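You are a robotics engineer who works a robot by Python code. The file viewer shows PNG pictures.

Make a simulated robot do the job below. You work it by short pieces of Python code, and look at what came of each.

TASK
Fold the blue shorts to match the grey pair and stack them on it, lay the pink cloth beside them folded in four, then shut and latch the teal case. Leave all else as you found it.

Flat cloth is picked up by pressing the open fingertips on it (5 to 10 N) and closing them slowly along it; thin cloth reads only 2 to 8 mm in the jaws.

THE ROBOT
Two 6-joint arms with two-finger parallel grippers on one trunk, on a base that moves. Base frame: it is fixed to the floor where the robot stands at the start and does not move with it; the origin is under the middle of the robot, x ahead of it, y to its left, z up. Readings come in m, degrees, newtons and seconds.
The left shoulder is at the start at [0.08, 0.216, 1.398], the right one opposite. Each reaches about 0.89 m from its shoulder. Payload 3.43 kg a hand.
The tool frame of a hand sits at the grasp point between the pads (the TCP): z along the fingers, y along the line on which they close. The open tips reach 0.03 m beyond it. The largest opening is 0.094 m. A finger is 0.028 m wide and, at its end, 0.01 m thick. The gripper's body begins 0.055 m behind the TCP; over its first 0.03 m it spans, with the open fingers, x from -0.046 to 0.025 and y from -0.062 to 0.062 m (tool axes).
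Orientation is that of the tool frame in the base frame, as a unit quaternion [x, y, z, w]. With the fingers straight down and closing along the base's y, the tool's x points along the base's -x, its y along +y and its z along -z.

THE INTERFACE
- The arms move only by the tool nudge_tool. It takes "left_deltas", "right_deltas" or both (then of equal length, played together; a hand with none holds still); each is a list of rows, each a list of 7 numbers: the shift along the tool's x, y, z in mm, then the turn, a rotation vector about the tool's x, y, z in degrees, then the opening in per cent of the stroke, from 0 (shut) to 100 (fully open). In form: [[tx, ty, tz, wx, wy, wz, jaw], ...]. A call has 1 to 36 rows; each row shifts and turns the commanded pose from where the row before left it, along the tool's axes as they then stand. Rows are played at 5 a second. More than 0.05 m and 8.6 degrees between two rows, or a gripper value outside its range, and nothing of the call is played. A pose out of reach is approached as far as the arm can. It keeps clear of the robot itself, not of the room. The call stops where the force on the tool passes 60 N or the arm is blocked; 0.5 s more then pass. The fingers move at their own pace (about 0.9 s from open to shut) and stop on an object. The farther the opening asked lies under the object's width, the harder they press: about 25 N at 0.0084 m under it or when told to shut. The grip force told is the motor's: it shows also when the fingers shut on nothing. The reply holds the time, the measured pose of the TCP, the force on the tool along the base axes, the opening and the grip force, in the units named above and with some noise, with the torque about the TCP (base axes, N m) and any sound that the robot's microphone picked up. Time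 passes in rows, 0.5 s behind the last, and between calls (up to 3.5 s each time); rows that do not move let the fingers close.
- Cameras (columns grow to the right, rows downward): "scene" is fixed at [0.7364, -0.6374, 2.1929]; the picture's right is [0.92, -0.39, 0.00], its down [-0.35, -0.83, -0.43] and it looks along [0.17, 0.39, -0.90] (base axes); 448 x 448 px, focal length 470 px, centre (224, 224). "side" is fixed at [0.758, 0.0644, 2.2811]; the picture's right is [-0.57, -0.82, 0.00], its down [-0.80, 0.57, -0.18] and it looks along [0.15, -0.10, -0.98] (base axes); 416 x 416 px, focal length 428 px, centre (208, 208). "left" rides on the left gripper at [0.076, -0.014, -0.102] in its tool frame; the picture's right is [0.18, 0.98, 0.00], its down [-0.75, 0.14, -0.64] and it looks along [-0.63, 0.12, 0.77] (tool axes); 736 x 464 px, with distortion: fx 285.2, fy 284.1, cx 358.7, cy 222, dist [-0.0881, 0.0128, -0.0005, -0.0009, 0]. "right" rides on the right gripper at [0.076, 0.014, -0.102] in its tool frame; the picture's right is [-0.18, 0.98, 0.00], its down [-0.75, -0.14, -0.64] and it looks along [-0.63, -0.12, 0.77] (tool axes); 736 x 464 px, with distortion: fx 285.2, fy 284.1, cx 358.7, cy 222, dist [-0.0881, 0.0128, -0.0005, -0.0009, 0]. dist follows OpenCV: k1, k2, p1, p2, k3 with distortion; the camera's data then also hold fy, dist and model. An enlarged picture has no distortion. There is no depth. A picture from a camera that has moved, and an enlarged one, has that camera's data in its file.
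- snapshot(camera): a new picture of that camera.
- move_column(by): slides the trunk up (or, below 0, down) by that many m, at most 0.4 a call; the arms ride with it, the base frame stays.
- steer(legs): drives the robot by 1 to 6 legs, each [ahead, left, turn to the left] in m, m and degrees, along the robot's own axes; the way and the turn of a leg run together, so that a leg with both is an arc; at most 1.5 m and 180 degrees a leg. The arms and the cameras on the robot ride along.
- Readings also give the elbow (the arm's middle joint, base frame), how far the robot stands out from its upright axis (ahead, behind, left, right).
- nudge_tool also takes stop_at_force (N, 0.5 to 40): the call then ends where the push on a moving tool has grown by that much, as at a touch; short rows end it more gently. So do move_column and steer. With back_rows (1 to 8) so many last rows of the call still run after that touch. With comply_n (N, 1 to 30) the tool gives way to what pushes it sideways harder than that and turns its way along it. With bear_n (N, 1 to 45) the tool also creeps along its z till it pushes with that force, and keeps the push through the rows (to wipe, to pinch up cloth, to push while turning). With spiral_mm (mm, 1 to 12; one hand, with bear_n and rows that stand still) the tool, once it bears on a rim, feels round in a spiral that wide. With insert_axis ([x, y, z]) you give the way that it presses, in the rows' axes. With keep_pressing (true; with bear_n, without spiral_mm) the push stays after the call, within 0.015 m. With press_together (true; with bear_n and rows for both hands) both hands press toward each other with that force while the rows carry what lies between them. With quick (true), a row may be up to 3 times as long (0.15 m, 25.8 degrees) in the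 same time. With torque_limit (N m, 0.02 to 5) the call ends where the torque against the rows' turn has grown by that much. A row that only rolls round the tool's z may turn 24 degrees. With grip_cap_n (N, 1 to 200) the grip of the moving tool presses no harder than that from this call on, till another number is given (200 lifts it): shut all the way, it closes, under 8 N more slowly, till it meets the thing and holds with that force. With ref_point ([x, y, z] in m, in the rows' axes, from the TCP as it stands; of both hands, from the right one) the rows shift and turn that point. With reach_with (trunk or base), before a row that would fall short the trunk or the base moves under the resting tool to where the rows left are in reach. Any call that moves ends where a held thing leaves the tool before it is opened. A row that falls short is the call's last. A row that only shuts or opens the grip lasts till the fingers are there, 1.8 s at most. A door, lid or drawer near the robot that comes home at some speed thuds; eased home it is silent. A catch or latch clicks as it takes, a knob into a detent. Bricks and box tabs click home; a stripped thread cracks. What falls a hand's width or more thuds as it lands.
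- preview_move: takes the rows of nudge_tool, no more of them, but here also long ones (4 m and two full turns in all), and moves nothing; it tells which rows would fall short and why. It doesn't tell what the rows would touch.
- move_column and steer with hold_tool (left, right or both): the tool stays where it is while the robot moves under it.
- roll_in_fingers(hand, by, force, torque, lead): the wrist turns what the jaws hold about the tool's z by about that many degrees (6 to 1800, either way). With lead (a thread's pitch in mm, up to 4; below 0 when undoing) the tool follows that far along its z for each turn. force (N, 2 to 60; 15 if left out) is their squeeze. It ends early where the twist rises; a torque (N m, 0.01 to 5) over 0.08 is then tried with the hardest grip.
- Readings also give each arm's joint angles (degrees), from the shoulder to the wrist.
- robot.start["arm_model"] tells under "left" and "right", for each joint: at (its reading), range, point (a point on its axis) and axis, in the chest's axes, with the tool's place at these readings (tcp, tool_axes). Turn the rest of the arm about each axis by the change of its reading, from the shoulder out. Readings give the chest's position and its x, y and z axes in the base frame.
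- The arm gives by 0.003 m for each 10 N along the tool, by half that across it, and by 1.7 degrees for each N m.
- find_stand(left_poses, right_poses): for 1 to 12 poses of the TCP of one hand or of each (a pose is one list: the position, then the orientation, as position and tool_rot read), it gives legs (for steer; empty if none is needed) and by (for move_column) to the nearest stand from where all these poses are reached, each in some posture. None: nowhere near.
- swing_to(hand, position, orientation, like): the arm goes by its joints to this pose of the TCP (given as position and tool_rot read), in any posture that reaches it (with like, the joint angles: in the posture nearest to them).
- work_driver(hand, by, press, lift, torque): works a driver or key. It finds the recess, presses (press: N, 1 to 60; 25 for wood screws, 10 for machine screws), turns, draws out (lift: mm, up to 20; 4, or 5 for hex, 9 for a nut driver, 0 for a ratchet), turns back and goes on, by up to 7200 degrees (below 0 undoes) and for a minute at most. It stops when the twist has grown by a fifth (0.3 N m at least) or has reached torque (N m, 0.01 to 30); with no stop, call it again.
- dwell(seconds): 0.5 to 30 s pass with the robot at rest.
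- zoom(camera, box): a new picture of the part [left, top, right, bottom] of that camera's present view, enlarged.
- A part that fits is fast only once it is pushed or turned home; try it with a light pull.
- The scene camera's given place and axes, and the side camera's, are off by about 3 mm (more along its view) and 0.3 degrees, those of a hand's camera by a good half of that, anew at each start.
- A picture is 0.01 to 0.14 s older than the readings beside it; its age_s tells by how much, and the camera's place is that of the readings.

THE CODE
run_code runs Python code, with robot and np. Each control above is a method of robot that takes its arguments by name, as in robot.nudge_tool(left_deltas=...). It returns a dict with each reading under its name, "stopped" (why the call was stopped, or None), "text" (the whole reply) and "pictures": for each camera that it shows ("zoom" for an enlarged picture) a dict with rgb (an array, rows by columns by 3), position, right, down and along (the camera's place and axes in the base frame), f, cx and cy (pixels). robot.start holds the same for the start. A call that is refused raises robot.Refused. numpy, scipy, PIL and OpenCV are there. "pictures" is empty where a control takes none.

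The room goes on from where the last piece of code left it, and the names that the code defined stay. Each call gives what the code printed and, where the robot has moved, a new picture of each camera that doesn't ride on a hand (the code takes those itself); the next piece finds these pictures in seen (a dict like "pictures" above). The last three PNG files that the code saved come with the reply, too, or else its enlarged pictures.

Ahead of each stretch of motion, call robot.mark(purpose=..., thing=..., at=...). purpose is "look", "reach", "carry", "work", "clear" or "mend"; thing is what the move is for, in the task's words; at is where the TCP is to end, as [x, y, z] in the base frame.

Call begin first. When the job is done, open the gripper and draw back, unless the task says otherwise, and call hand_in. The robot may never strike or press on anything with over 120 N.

Request:
begin()

```text
The code runs in /workdir/runs/start0.
t: 0.0
left_position: [0.5326, 0.1941, 0.9142]
left_tool_rot: [0.0, 1.0, 0.0, 0.0]
left_contact_force: [0.0, 0.0, 0.0]
left_moment: [0.0, 0.0, 0.0]
left_width: 0.094
left_finger_force: 0.0
left_joint angles: [-2.7, 16.5, 0.0, 90.7, 0.0, -107.1, 2.8]
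left_elbow: [0.218, 0.209, 1.061]
right_position: [0.5204, -0.1821, 0.9463]
right_tool_rot: [0.0, 1.0, 0.0, 0.0]
right_contact_force: [0.0, 0.0, 0.0]
right_moment: [0.0, 0.0, 0.0]
right_width: 0.094
right_finger_force: 0.1
right_joint angles: [-4.4, 16.0, 0.0, 97.4, 0.0, -113.3, 4.3]
right_elbow: [0.215, -0.205, 1.06]
trunk travel left (down, up): [-0.73, 0.11]
robot x, y, heading: [0.0017, -0.0016, -0.0]
stands out: [0.58, 0.33, 0.3, 0.3]
chest position: [0.0003, -0.0, 1.398]
chest axes: [[1.0, 0.0, -0.0002], [0.0, 1.0, 0.0], [0.0002, 0.0, 1.0]]
at 0 s; pictures: scene, side
```

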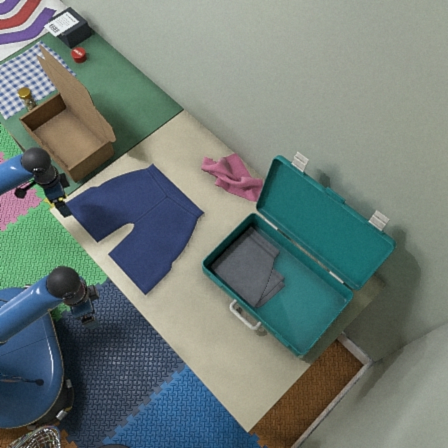

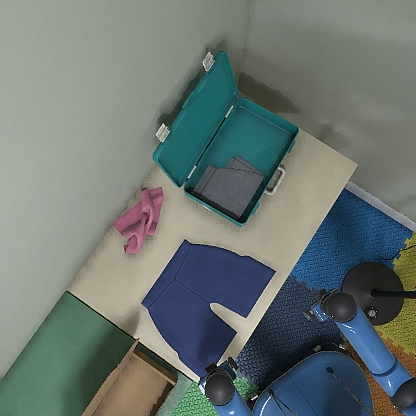

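```python
import numpy as np, cv2
from PIL import Image
print(robot.start.keys())
for k,v in robot.start.items():
    if k not in ('pictures','text'): print(k, v)
for k,p in robot.start['pictures'].items():
    print(k, {a:b for a,b in p.items() if a!='rgb'})
def save(p,name,scale=1):
    im=Image.fromarray(np.asarray(p['rgb'] if isinstance(p,dict) else p).astype(np.uint8))
    if scale!=1: im=im.resize((int(im.width*scale),int(im.height*scale)),Image.LANCZOS)
    im.save(name)
z1=robot.zoom(camera='scene',box=[190,140,410,360])['pictures']['zoom']
z2=robot.zoom(camera='side',box=[140,40,320,240])['pictures']['zoom']
z3=robot.zoom(camera='scene',box=[50,130,270,310])['pictures']['zoom']
print({a:b for a,b in z1.items() if a!='rgb'}, z1['rgb'].shape)
save(z1,'z1.png');save(z2,'z2.png');save(z3,'z3.png')
```

```text
dict_keys(['stopped', 'text', 't', 'left_position', 'left_tool_rot', 'left_contact_force', 'left_moment', 'left_width', 'left_finger_force', 'left_joint angles', 'left_elbow', 'right_position', 'right_tool_rot', 'right_contact_force', 'right_moment', 'right_width', 'right_finger_force', 'right_joint angles', 'right_elbow', 'trunk travel left (down, up)', 'robot x, y, heading', 'stands out', 'chest position', 'chest axes', 'pictures', 'arm_model'])
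stopped None
t 0.0
left_position [0.5326, 0.1941, 0.9142]
left_tool_rot [0.0, 1.0, 0.0, 0.0]
left_contact_force [0.0, 0.0, 0.0]
left_moment [0.0, 0.0, 0.0]
left_width 0.094
left_finger_force 0.0
left_joint angles [-2.7, 16.5, 0.0, 90.7, 0.0, -107.1, 2.8]
left_elbow [0.218, 0.209, 1.061]
right_position [0.5204, -0.1821, 0.9463]
right_tool_rot [0.0, 1.0, 0.0, 0.0]
right_contact_force [0.0, 0.0, 0.0]
right_moment [0.0, 0.0, 0.0]
right_width 0.094
right_finger_force 0.1
right_joint angles [-4.4, 16.0, 0.0, 97.4, 0.0, -113.3, 4.3]
right_elbow [0.215, -0.205, 1.06]
trunk travel left (down, up) [-0.73, 0.11]
robot x, y, heading [0.0017, -0.0016, -0.0]
stands out [0.58, 0.33, 0.3, 0.3]
chest position [0.0003, -0.0, 1.398]
chest axes [[1.0, 0.0, -0.0002], [0.0, 1.0, 0.0], [0.0002, 0.0, 1.0]]
arm_model {'left': {'at': [-2.72, 16.5, 0.0, 90.66, 0.0, -107.14, 2.75], 'range': [[-107.0, 107.0], [-66.0, 124.0], [0.0, 0.0], [2.0, 147.0], [-164.0, 164.0], [-115.0, 115.0], [-172.0, 172.0]], 'point': [[0.0796, 0.2156, 0.1021], [0.0797, 0.2156, 0.0002], [0.1105, 0.2142, -0.104], [0.218, 0.2091, -0.3367], [0.3259, 0.2039, -0.3421], [0.532, 0.1941, -0.2783], [0.532, 0.1941, -0.3483]], 'axis': [[-0.0002, 0.0, 1.0], [-0.0475, -0.9989, 0.0], [0.0, 0.0, 0.0], [-0.0475, -0.9989, 0.0], [-0.9543, 0.0454, -0.2953], [-0.0475, -0.9989, 0.0], [-0.0007, 0.0, 1.0]], 'slides': [False, False, False, False, False, False, False], 'tcp': [0.5321, 0.1941, -0.4833], 'tool_axes': [[-1.0, -0.0006, -0.0007], [-0.0006, 1.0, 0.0], [0.0007, 0.0, -1.0]]}, 'right': {'at': [-4.35, 15.96, 0.0, 97.36, 0.0, -113.33, 4.33], 'range': [[-107.0, 107.0], [-66.0, 124.0], [0.0, 0.0], [2.0, 147.0], [-164.0, 164.0], [-115.0, 115.0], [-172.0, 172.0]], 'point': [[0.0796, -0.2156, 0.1021], [0.0797, -0.2156, 0.0002], [0.1095, -0.2134, -0.1043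], [0.2146, -0.2054, -0.338], [0.3222, -0.1972, -0.3318], [0.5199, -0.1821, -0.2462], [0.52, -0.1821, -0.3162]], 'axis': [[0.0002, 0.0, -1.0], [0.0759, -0.9971, 0.0], [0.0, 0.0, 0.0], [0.0759, -0.9971, 0.0], [0.9156, 0.0697, 0.3961], [0.0759, -0.9971, 0.0], [0.0001, 0.0, -1.0]], 'slides': [False, False, False, False, False, False, False], 'tcp': [0.52, -0.1821, -0.4512], 'tool_axes': [[-1.0, -0.0004, -0.0001], [-0.0004, 1.0, 0.0], [0.0001, 0.0, -1.0]]}}
scene {'position': array([ 0.7364, -0.6374,  2.1929]), 'right': array([ 0.9207, -0.3902,  0.    ]), 'down': array([-0.353, -0.833, -0.426]), 'along': array([ 0.1662,  0.3923, -0.9047]), 'f': 470.1, 'cx': 224.0, 'cy': 224.0, 'age_s': 0.056}
right {'position': array([ 0.4446, -0.1681,  1.0492]), 'right': array([1.832e-01, 9.831e-01, 8.000e-04]), 'down': array([ 0.7542, -0.1411,  0.6413]), 'along': array([ 0.6306, -0.1169, -0.7673]), 'f': 285.2, 'cx': 358.7, 'cy': 222.0, 'fy': 284.1, 'dist': array([-0.0881,  0.0128, -0.0005, -0.0009,  0.    ]), 'model': 'radial', 'age_s': 0.047}
left {'position': array([0.4567, 0.1798, 1.0171]), 'right': array([-0.1854,  0.9827,  0.0011]), 'down': array([0.7537, 0.1415, 0.6418]), 'along': array([ 0.6306,  0.1198, -0.7668]), 'f': 285.2, 'cx': 358.7, 'cy': 222.0, 'fy': 284.1, 'dist': array([-0.0881,  0.0128, -0.0005, -0.0009,  0.    ]), 'model': 'radial', 'age_s': 0.03}
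side {'position': array([0.758 , 0.0644, 2.2811]), 'right': array([-0.5747, -0.8183,  0.    ]), 'down': array([-0.8049,  0.5653, -0.1805]), 'along': array([ 0.1477, -0.1037, -0.9836]), 'f': 427.5, 'cx': 208.0, 'cy': 208.0, 'age_s': 0.066}
{'position': array([ 0.7364, -0.6374,  2.1929]), 'right': array([ 0.9207, -0.3902,  0.    ]), 'down': array([-0.353, -0.833, -0.426]), 'along': array([ 0.1662,  0.3923, -0.9047]), 'f': 957.3, 'cx': 69.2, 'cy': 171.1, 'age_s': 0.056} (448, 448, 3)
at 0 s; pictures: z1.png, z2.png, z3.png
```

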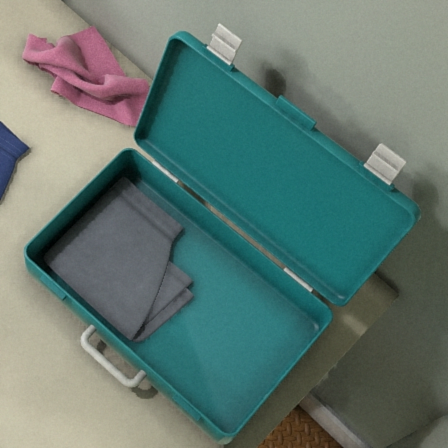

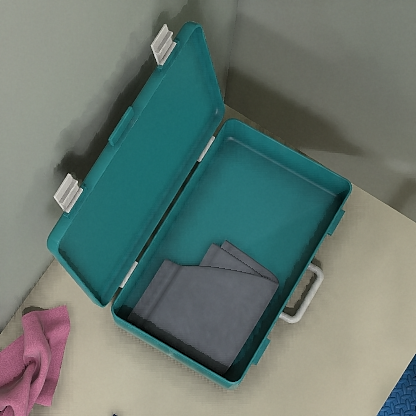

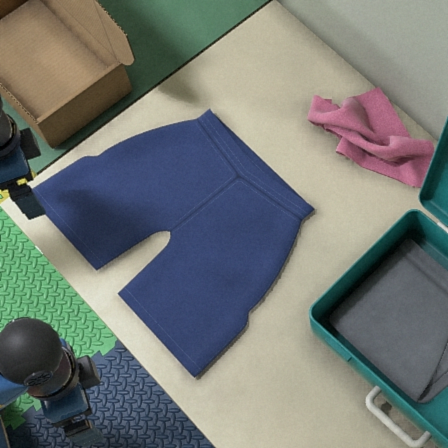

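```python
z1=robot.zoom(camera='scene',box=[205,220,295,310])['pictures']['zoom']
z2=robot.zoom(camera='side',box=[185,145,270,230])['pictures']['zoom']
z3=robot.zoom(camera='scene',box=[192,135,272,215])['pictures']['zoom']
save(z1,'z1.png',2);save(z2,'z2.png',2);save(z3,'z3.png',2)
```

```text
at 0 s; pictures: z1.png, z2.png, z3.png
```

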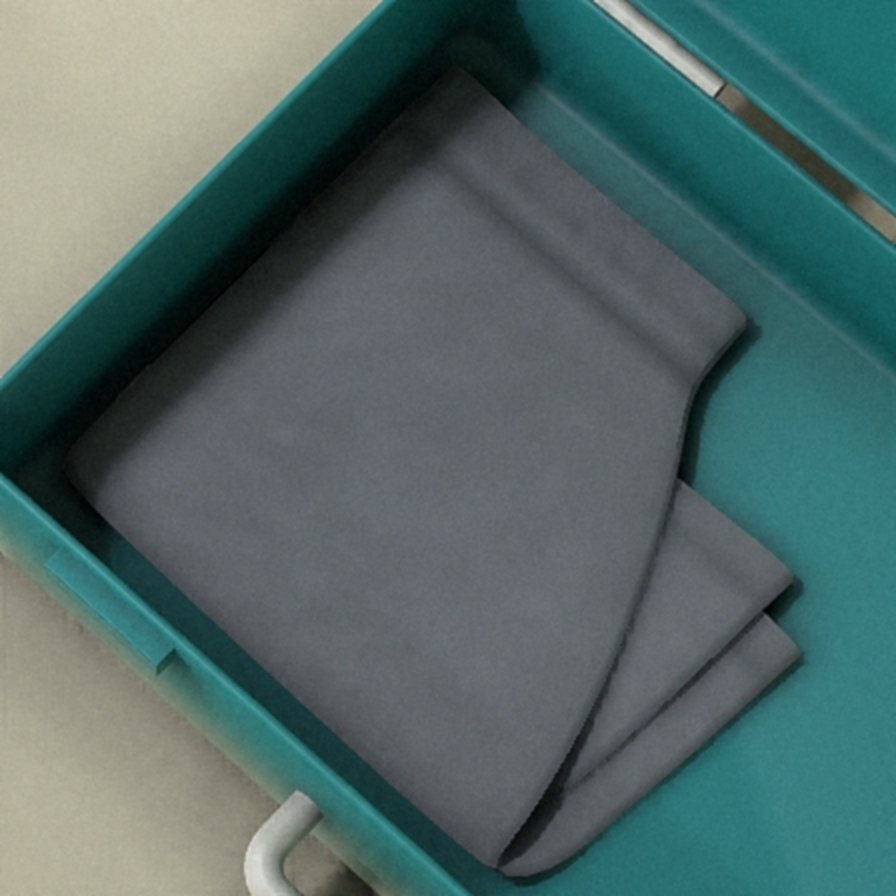

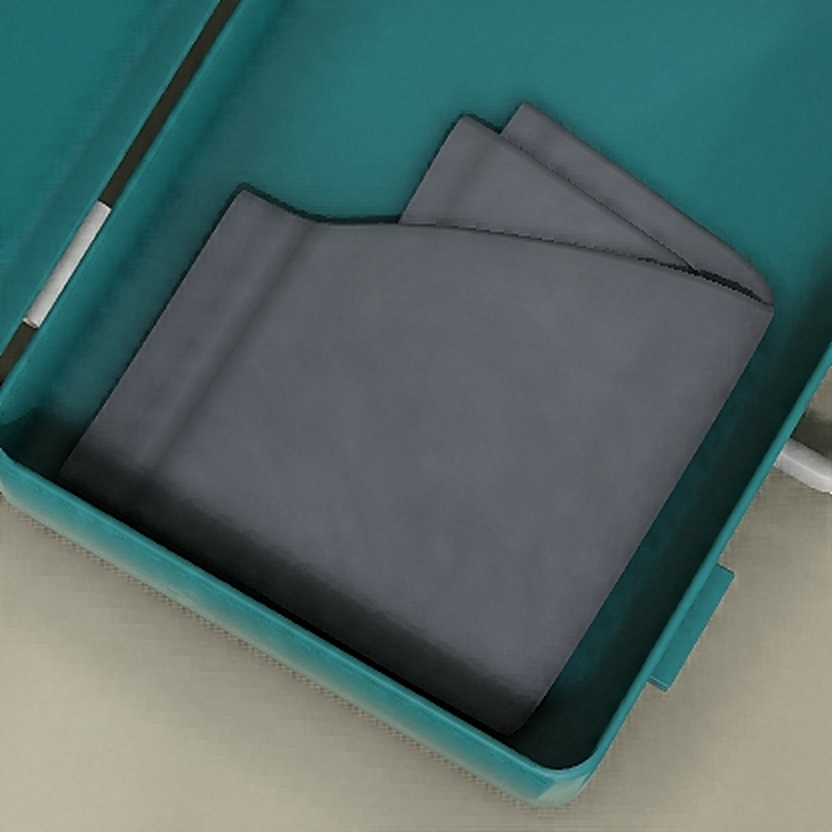

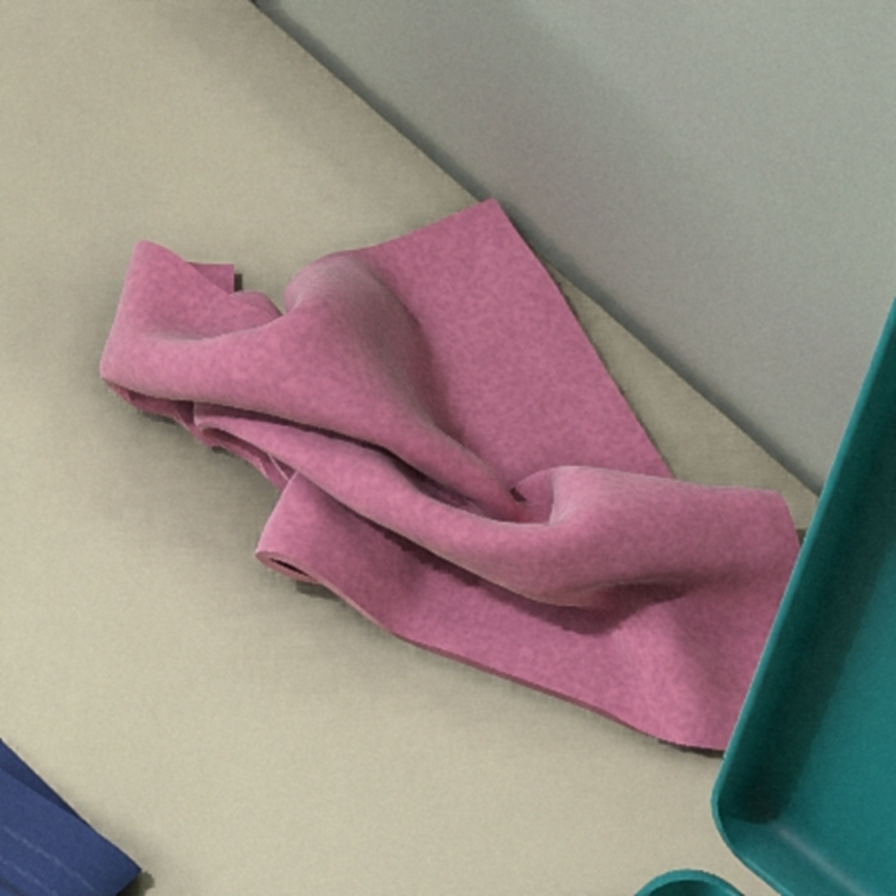

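```python
sl=robot.snapshot(camera='left')['pictures']['left']
sr=robot.snapshot(camera='right')['pictures']['right']
z4=robot.zoom(camera='side',box=[100,180,180,260])['pictures']['zoom']
save(sl,'sl.png',1.5);save(sr,'sr.png',1.5);save(z4,'z4.png',2)
```

```text
at 0 s; pictures: sl.png, sr.png, z4.png
```

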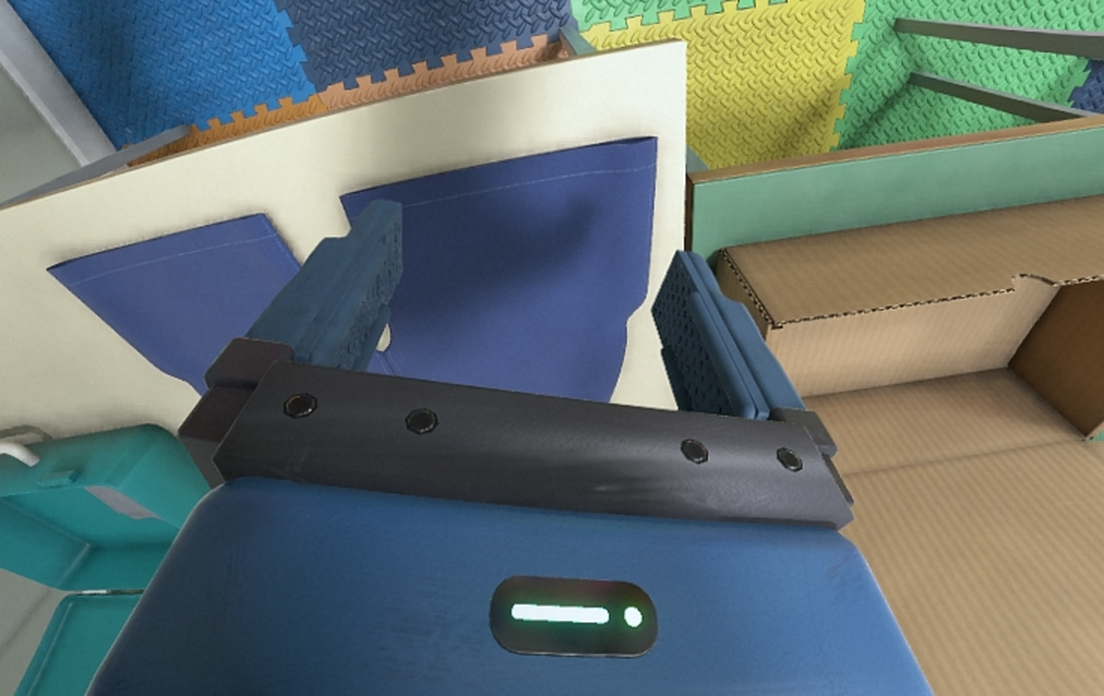

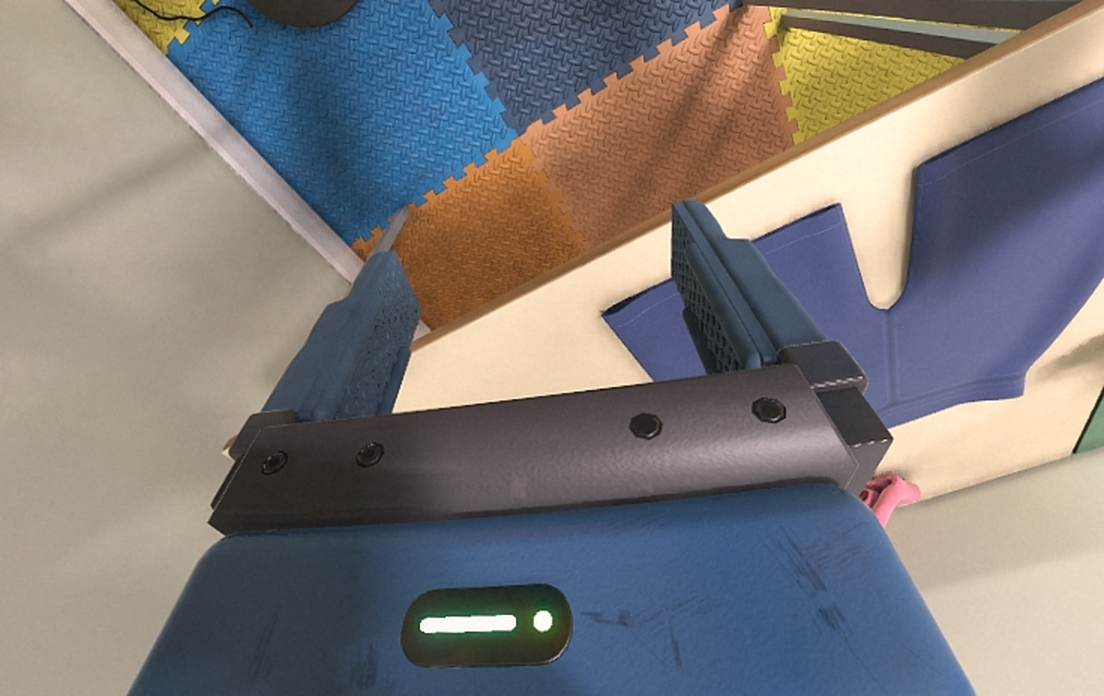

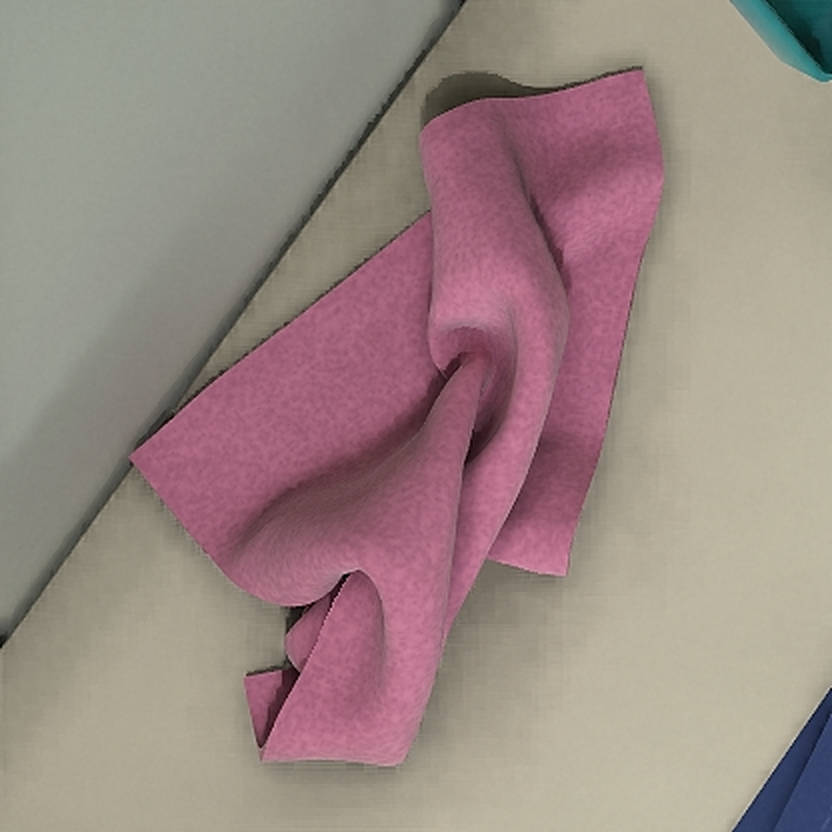

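```python
def ray(p,u,v):
    if 'dist' in p and p.get('dist') is not None and np.any(np.asarray(p['dist'])!=0):
        K=np.array([[p['f'],0,p['cx']],[0,p.get('fy',p['f']),p['cy']],[0,0,1.]])
        x,y=cv2.undistortPoints(np.array([[[u,v]]],float),K,np.asarray(p['dist'],float))[0,0]
    else:
        x=(u-p['cx'])/p['f']; y=(v-p['cy'])/p.get('fy',p['f'])
    d=np.asarray(p['along'])+x*np.asarray(p['right'])+y*np.asarray(p['down'])
    return np.asarray(p['position'],float), d/np.linalg.norm(d)
def onz(p,u,v,z):
    o,d=ray(p,u,v); return o+d*(z-o[2])/d[2]
def tri(*obs):
    A=np.zeros((3,3));b=np.zeros(3);rs=[]
    for p,u,v in obs:
        o,d=ray(p,u,v);M=np.eye(3)-np.outer(d,d);A+=M;b+=M@o;rs.append((o,M))
    X=np.linalg.solve(A,b)
    return X,[round(float(np.linalg.norm(M@(X-o)))*1000,1) for o,M in rs]
def proj(p,X):
    X=np.asarray(X,float);D=X-np.asarray(p['position'])
    zc=D@np.asarray(p['along']);x=D@np.asarray(p['right'])/zc;y=D@np.asarray(p['down'])/zc
    if 'dist' in p and p.get('dist') is not None:
        k1,k2,p1,p2,k3=p['dist'];r2=x*x+y*y;q=1+k1*r2+k2*r2*r2+k3*r2**3
        x,y=x*q+2*p1*x*y+p2*(r2+2*x*x),y*q+p1*(r2+2*y*y)+2*p2*x*y
    return np.stack([p['f']*x+p['cx'],p.get('fy',p['f'])*y+p['cy']],-1)
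def Z(cam,box): return robot.zoom(camera=cam,box=[int(b) for b in box])['pictures']['zoom']
a=Z('scene',[55,150,215,310]); b=Z('side',[130,230,290,390])
save(a,'a.png',2);save(b,'b.png',2)
np.set_printoptions(precision=4,suppress=True)
```

```text
at 0 s; pictures: a.png, b.png
```

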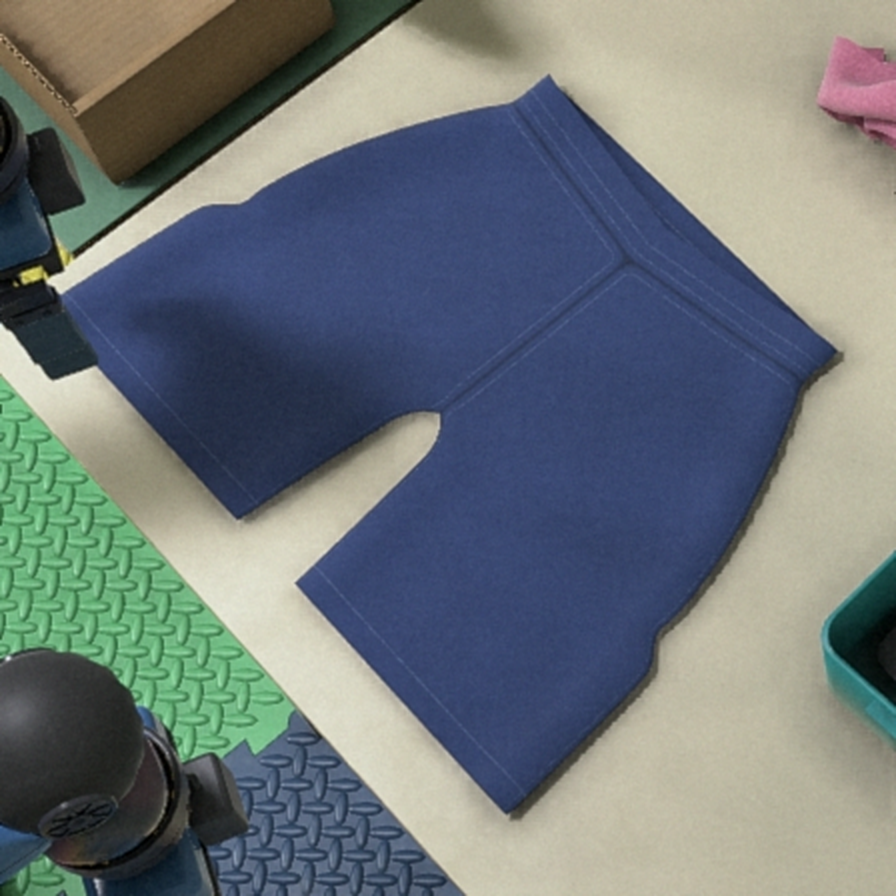

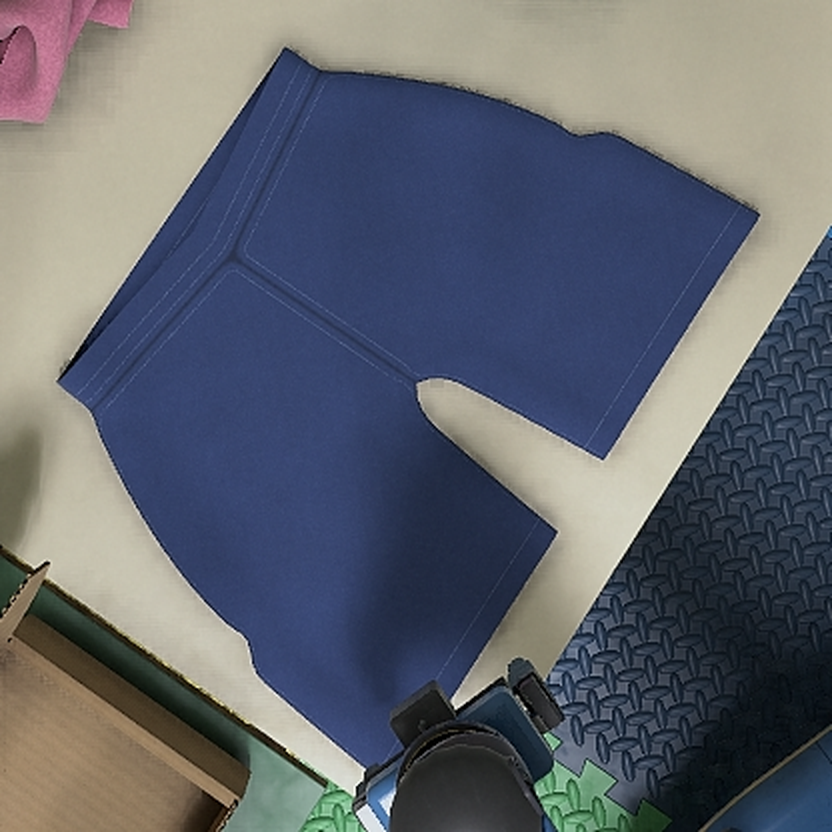

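```python
def T2(pa,ua,pb,ub,s=2): 
    f=lambda u:( (u[0]+.5)/s-.5,(u[1]+.5)/s-.5)
    return tri((pa,*f(ua)),(pb,*f(ub)))
for n,ua,ub in [('wL',(549,75),(57,381)),('wR',(837,351),(286,47)),('hemRo',(510,815),(759,214)),('hemRi',(296,583),(603,459)),('hemLi',(239,518),(557,532)),('crotch',(441,413),(416,383)),('y',(628,260),(236,258))]:
    print(n,*T2(a,ua,b,ub))
```

```text
wL [0.8497 0.283  0.7936] [6.3, 6.3]
wR [0.9445 0.0362 0.7881] [6.0, 6.0]
hemRo [ 0.672  -0.1579  0.7873] [6.1, 6.1]
hemRi [0.6036 0.02   0.7875] [6.1, 6.1]
hemLi [0.5845 0.0714 0.7886] [6.8, 6.8]
crotch [0.7136 0.0919 0.784 ] [6.5, 6.5]
y [0.8494 0.1427 0.7888] [7.4, 7.4]
at 0 s; pictures: none, as the robot has not moved
```

```python
l1=Z('left',[10,60,250,300]); l2=Z('left',[220,40,480,300]); r1=Z('right',[385,30,736,330])
for n,p in (('l1',l1),('l2',l2),('r1',r1)):
    print(p['rgb'].shape,p['f'],p['cx'],p['cy'],p.get('fy'),p.get('dist'))
    save(p,n+'.png',2)
```

```text
(461, 736, 3) 473.8 769.6 311.6 None None
(461, 736, 3) 480.0 383.4 325.3 None None
(461, 736, 3) 371.2 132.9 295.0 None None
at 0 s; pictures: l1.png, l2.png, r1.png
```

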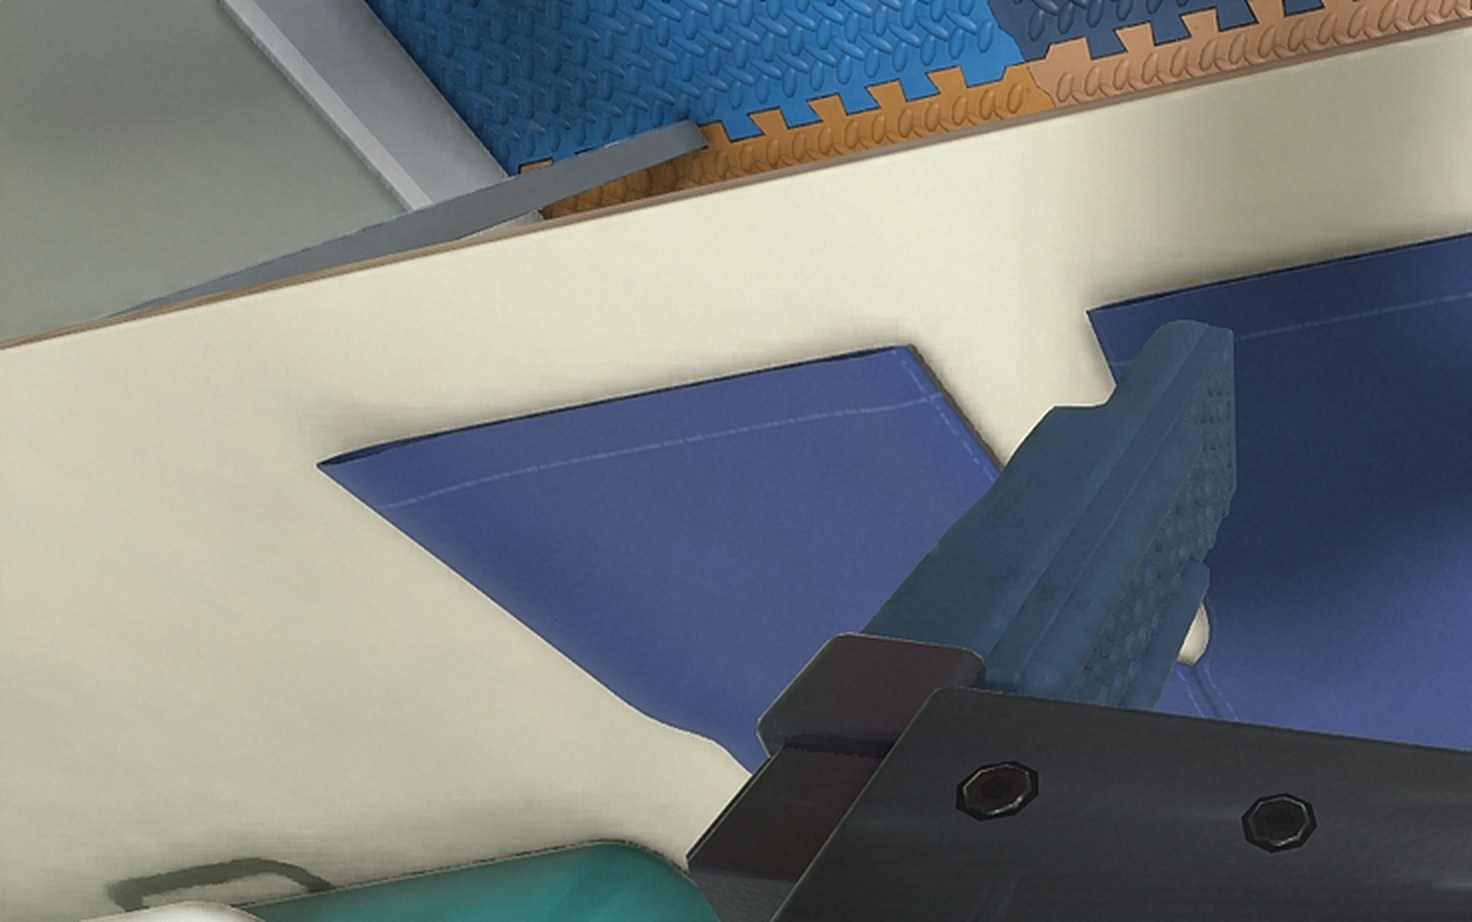

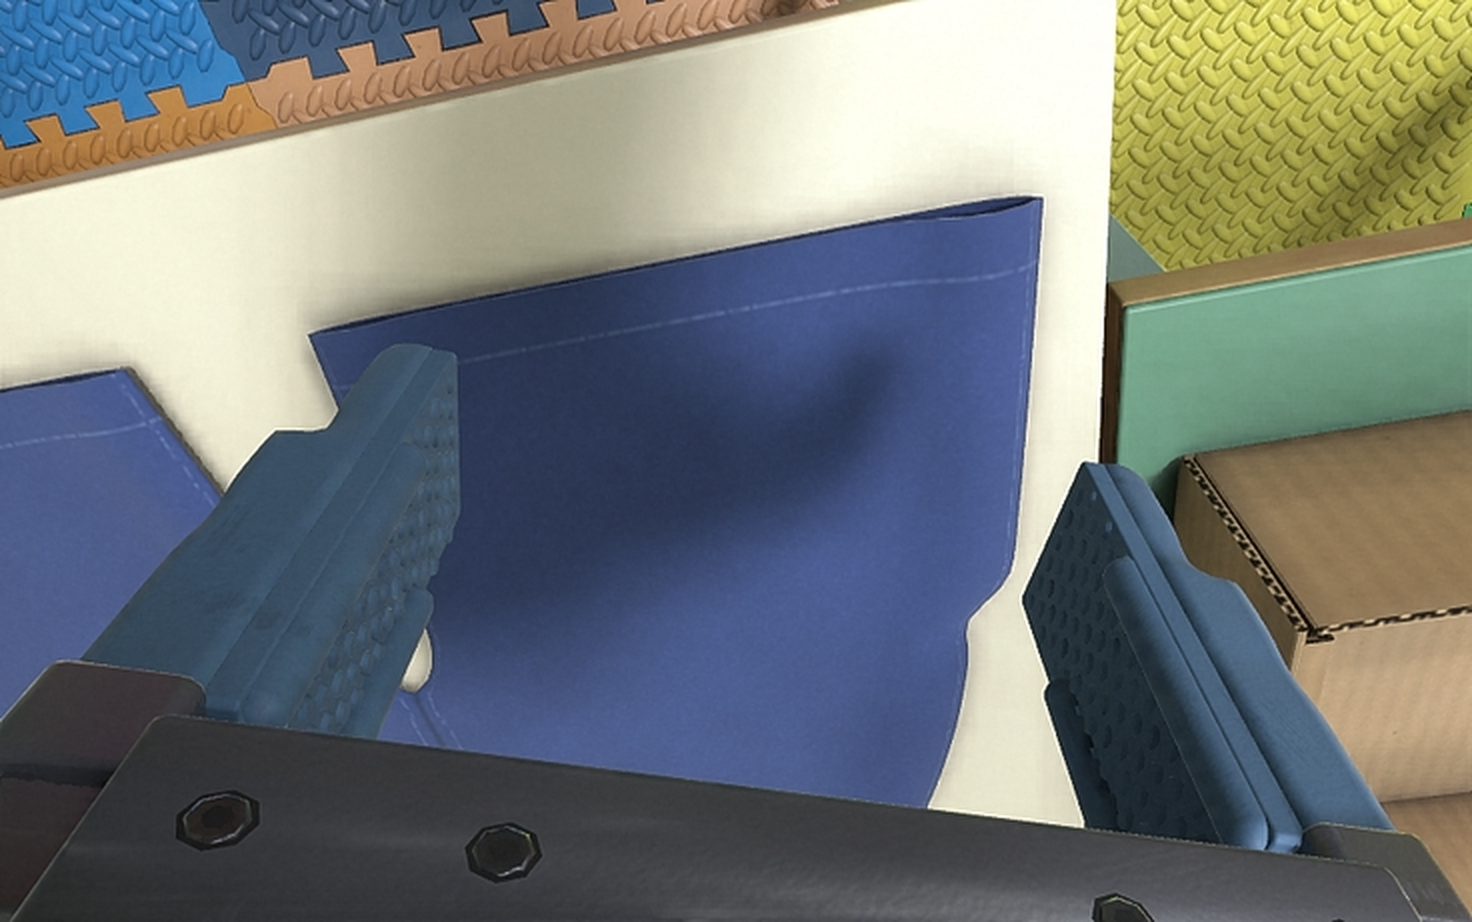

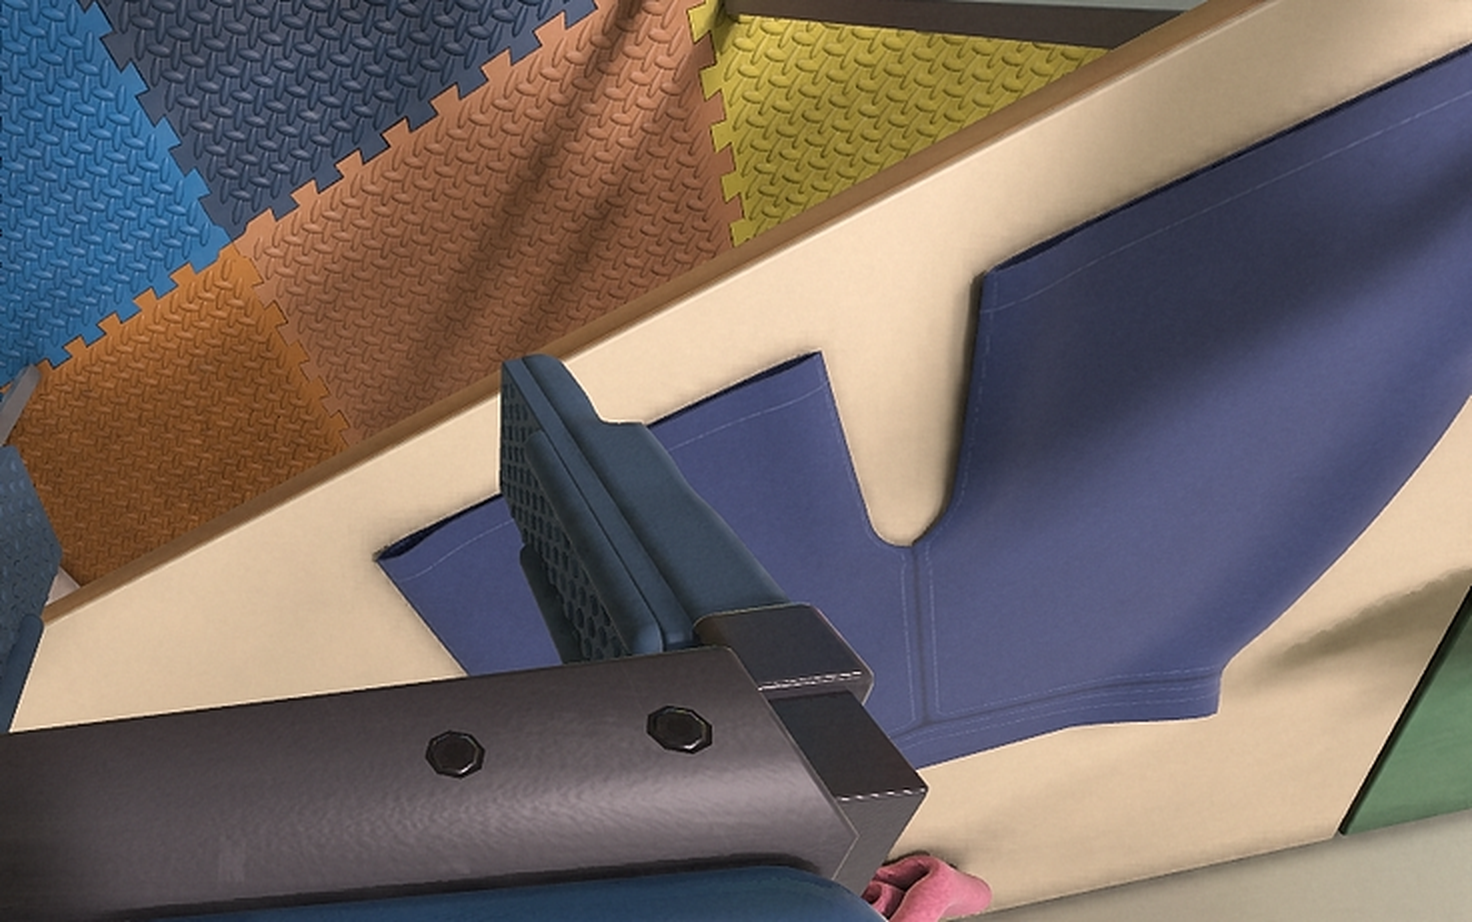

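```python
c1=Z('scene',[270,140,330,200]); c2=Z('side',[140,110,190,160])
c3=Z('scene',[350,195,410,255]); c4=Z('side',[185,40,240,95])
def pair(ps,name,s=2):
    ims=[Image.fromarray(p['rgb']).resize((p['rgb'].shape[1]*s,p['rgb'].shape[0]*s),Image.LANCZOS) for p in ps]
    W=sum(i.width for i in ims);H=max(i.height for i in ims)
    o=Image.new('RGB',(W,H));x=0
    for i in ims:o.paste(i,(x,0));x+=i.width
    o.save(name)
pair([c1,c2],'p1.png');pair([c3,c4],'p2.png')
c5=Z('scene',[195,200,365,370]); c6=Z('side',[170,85,315,230])
pair([c5,c6],'p3.png')
```

```text
at 0 s; pictures: p1.png, p2.png, p3.png
```

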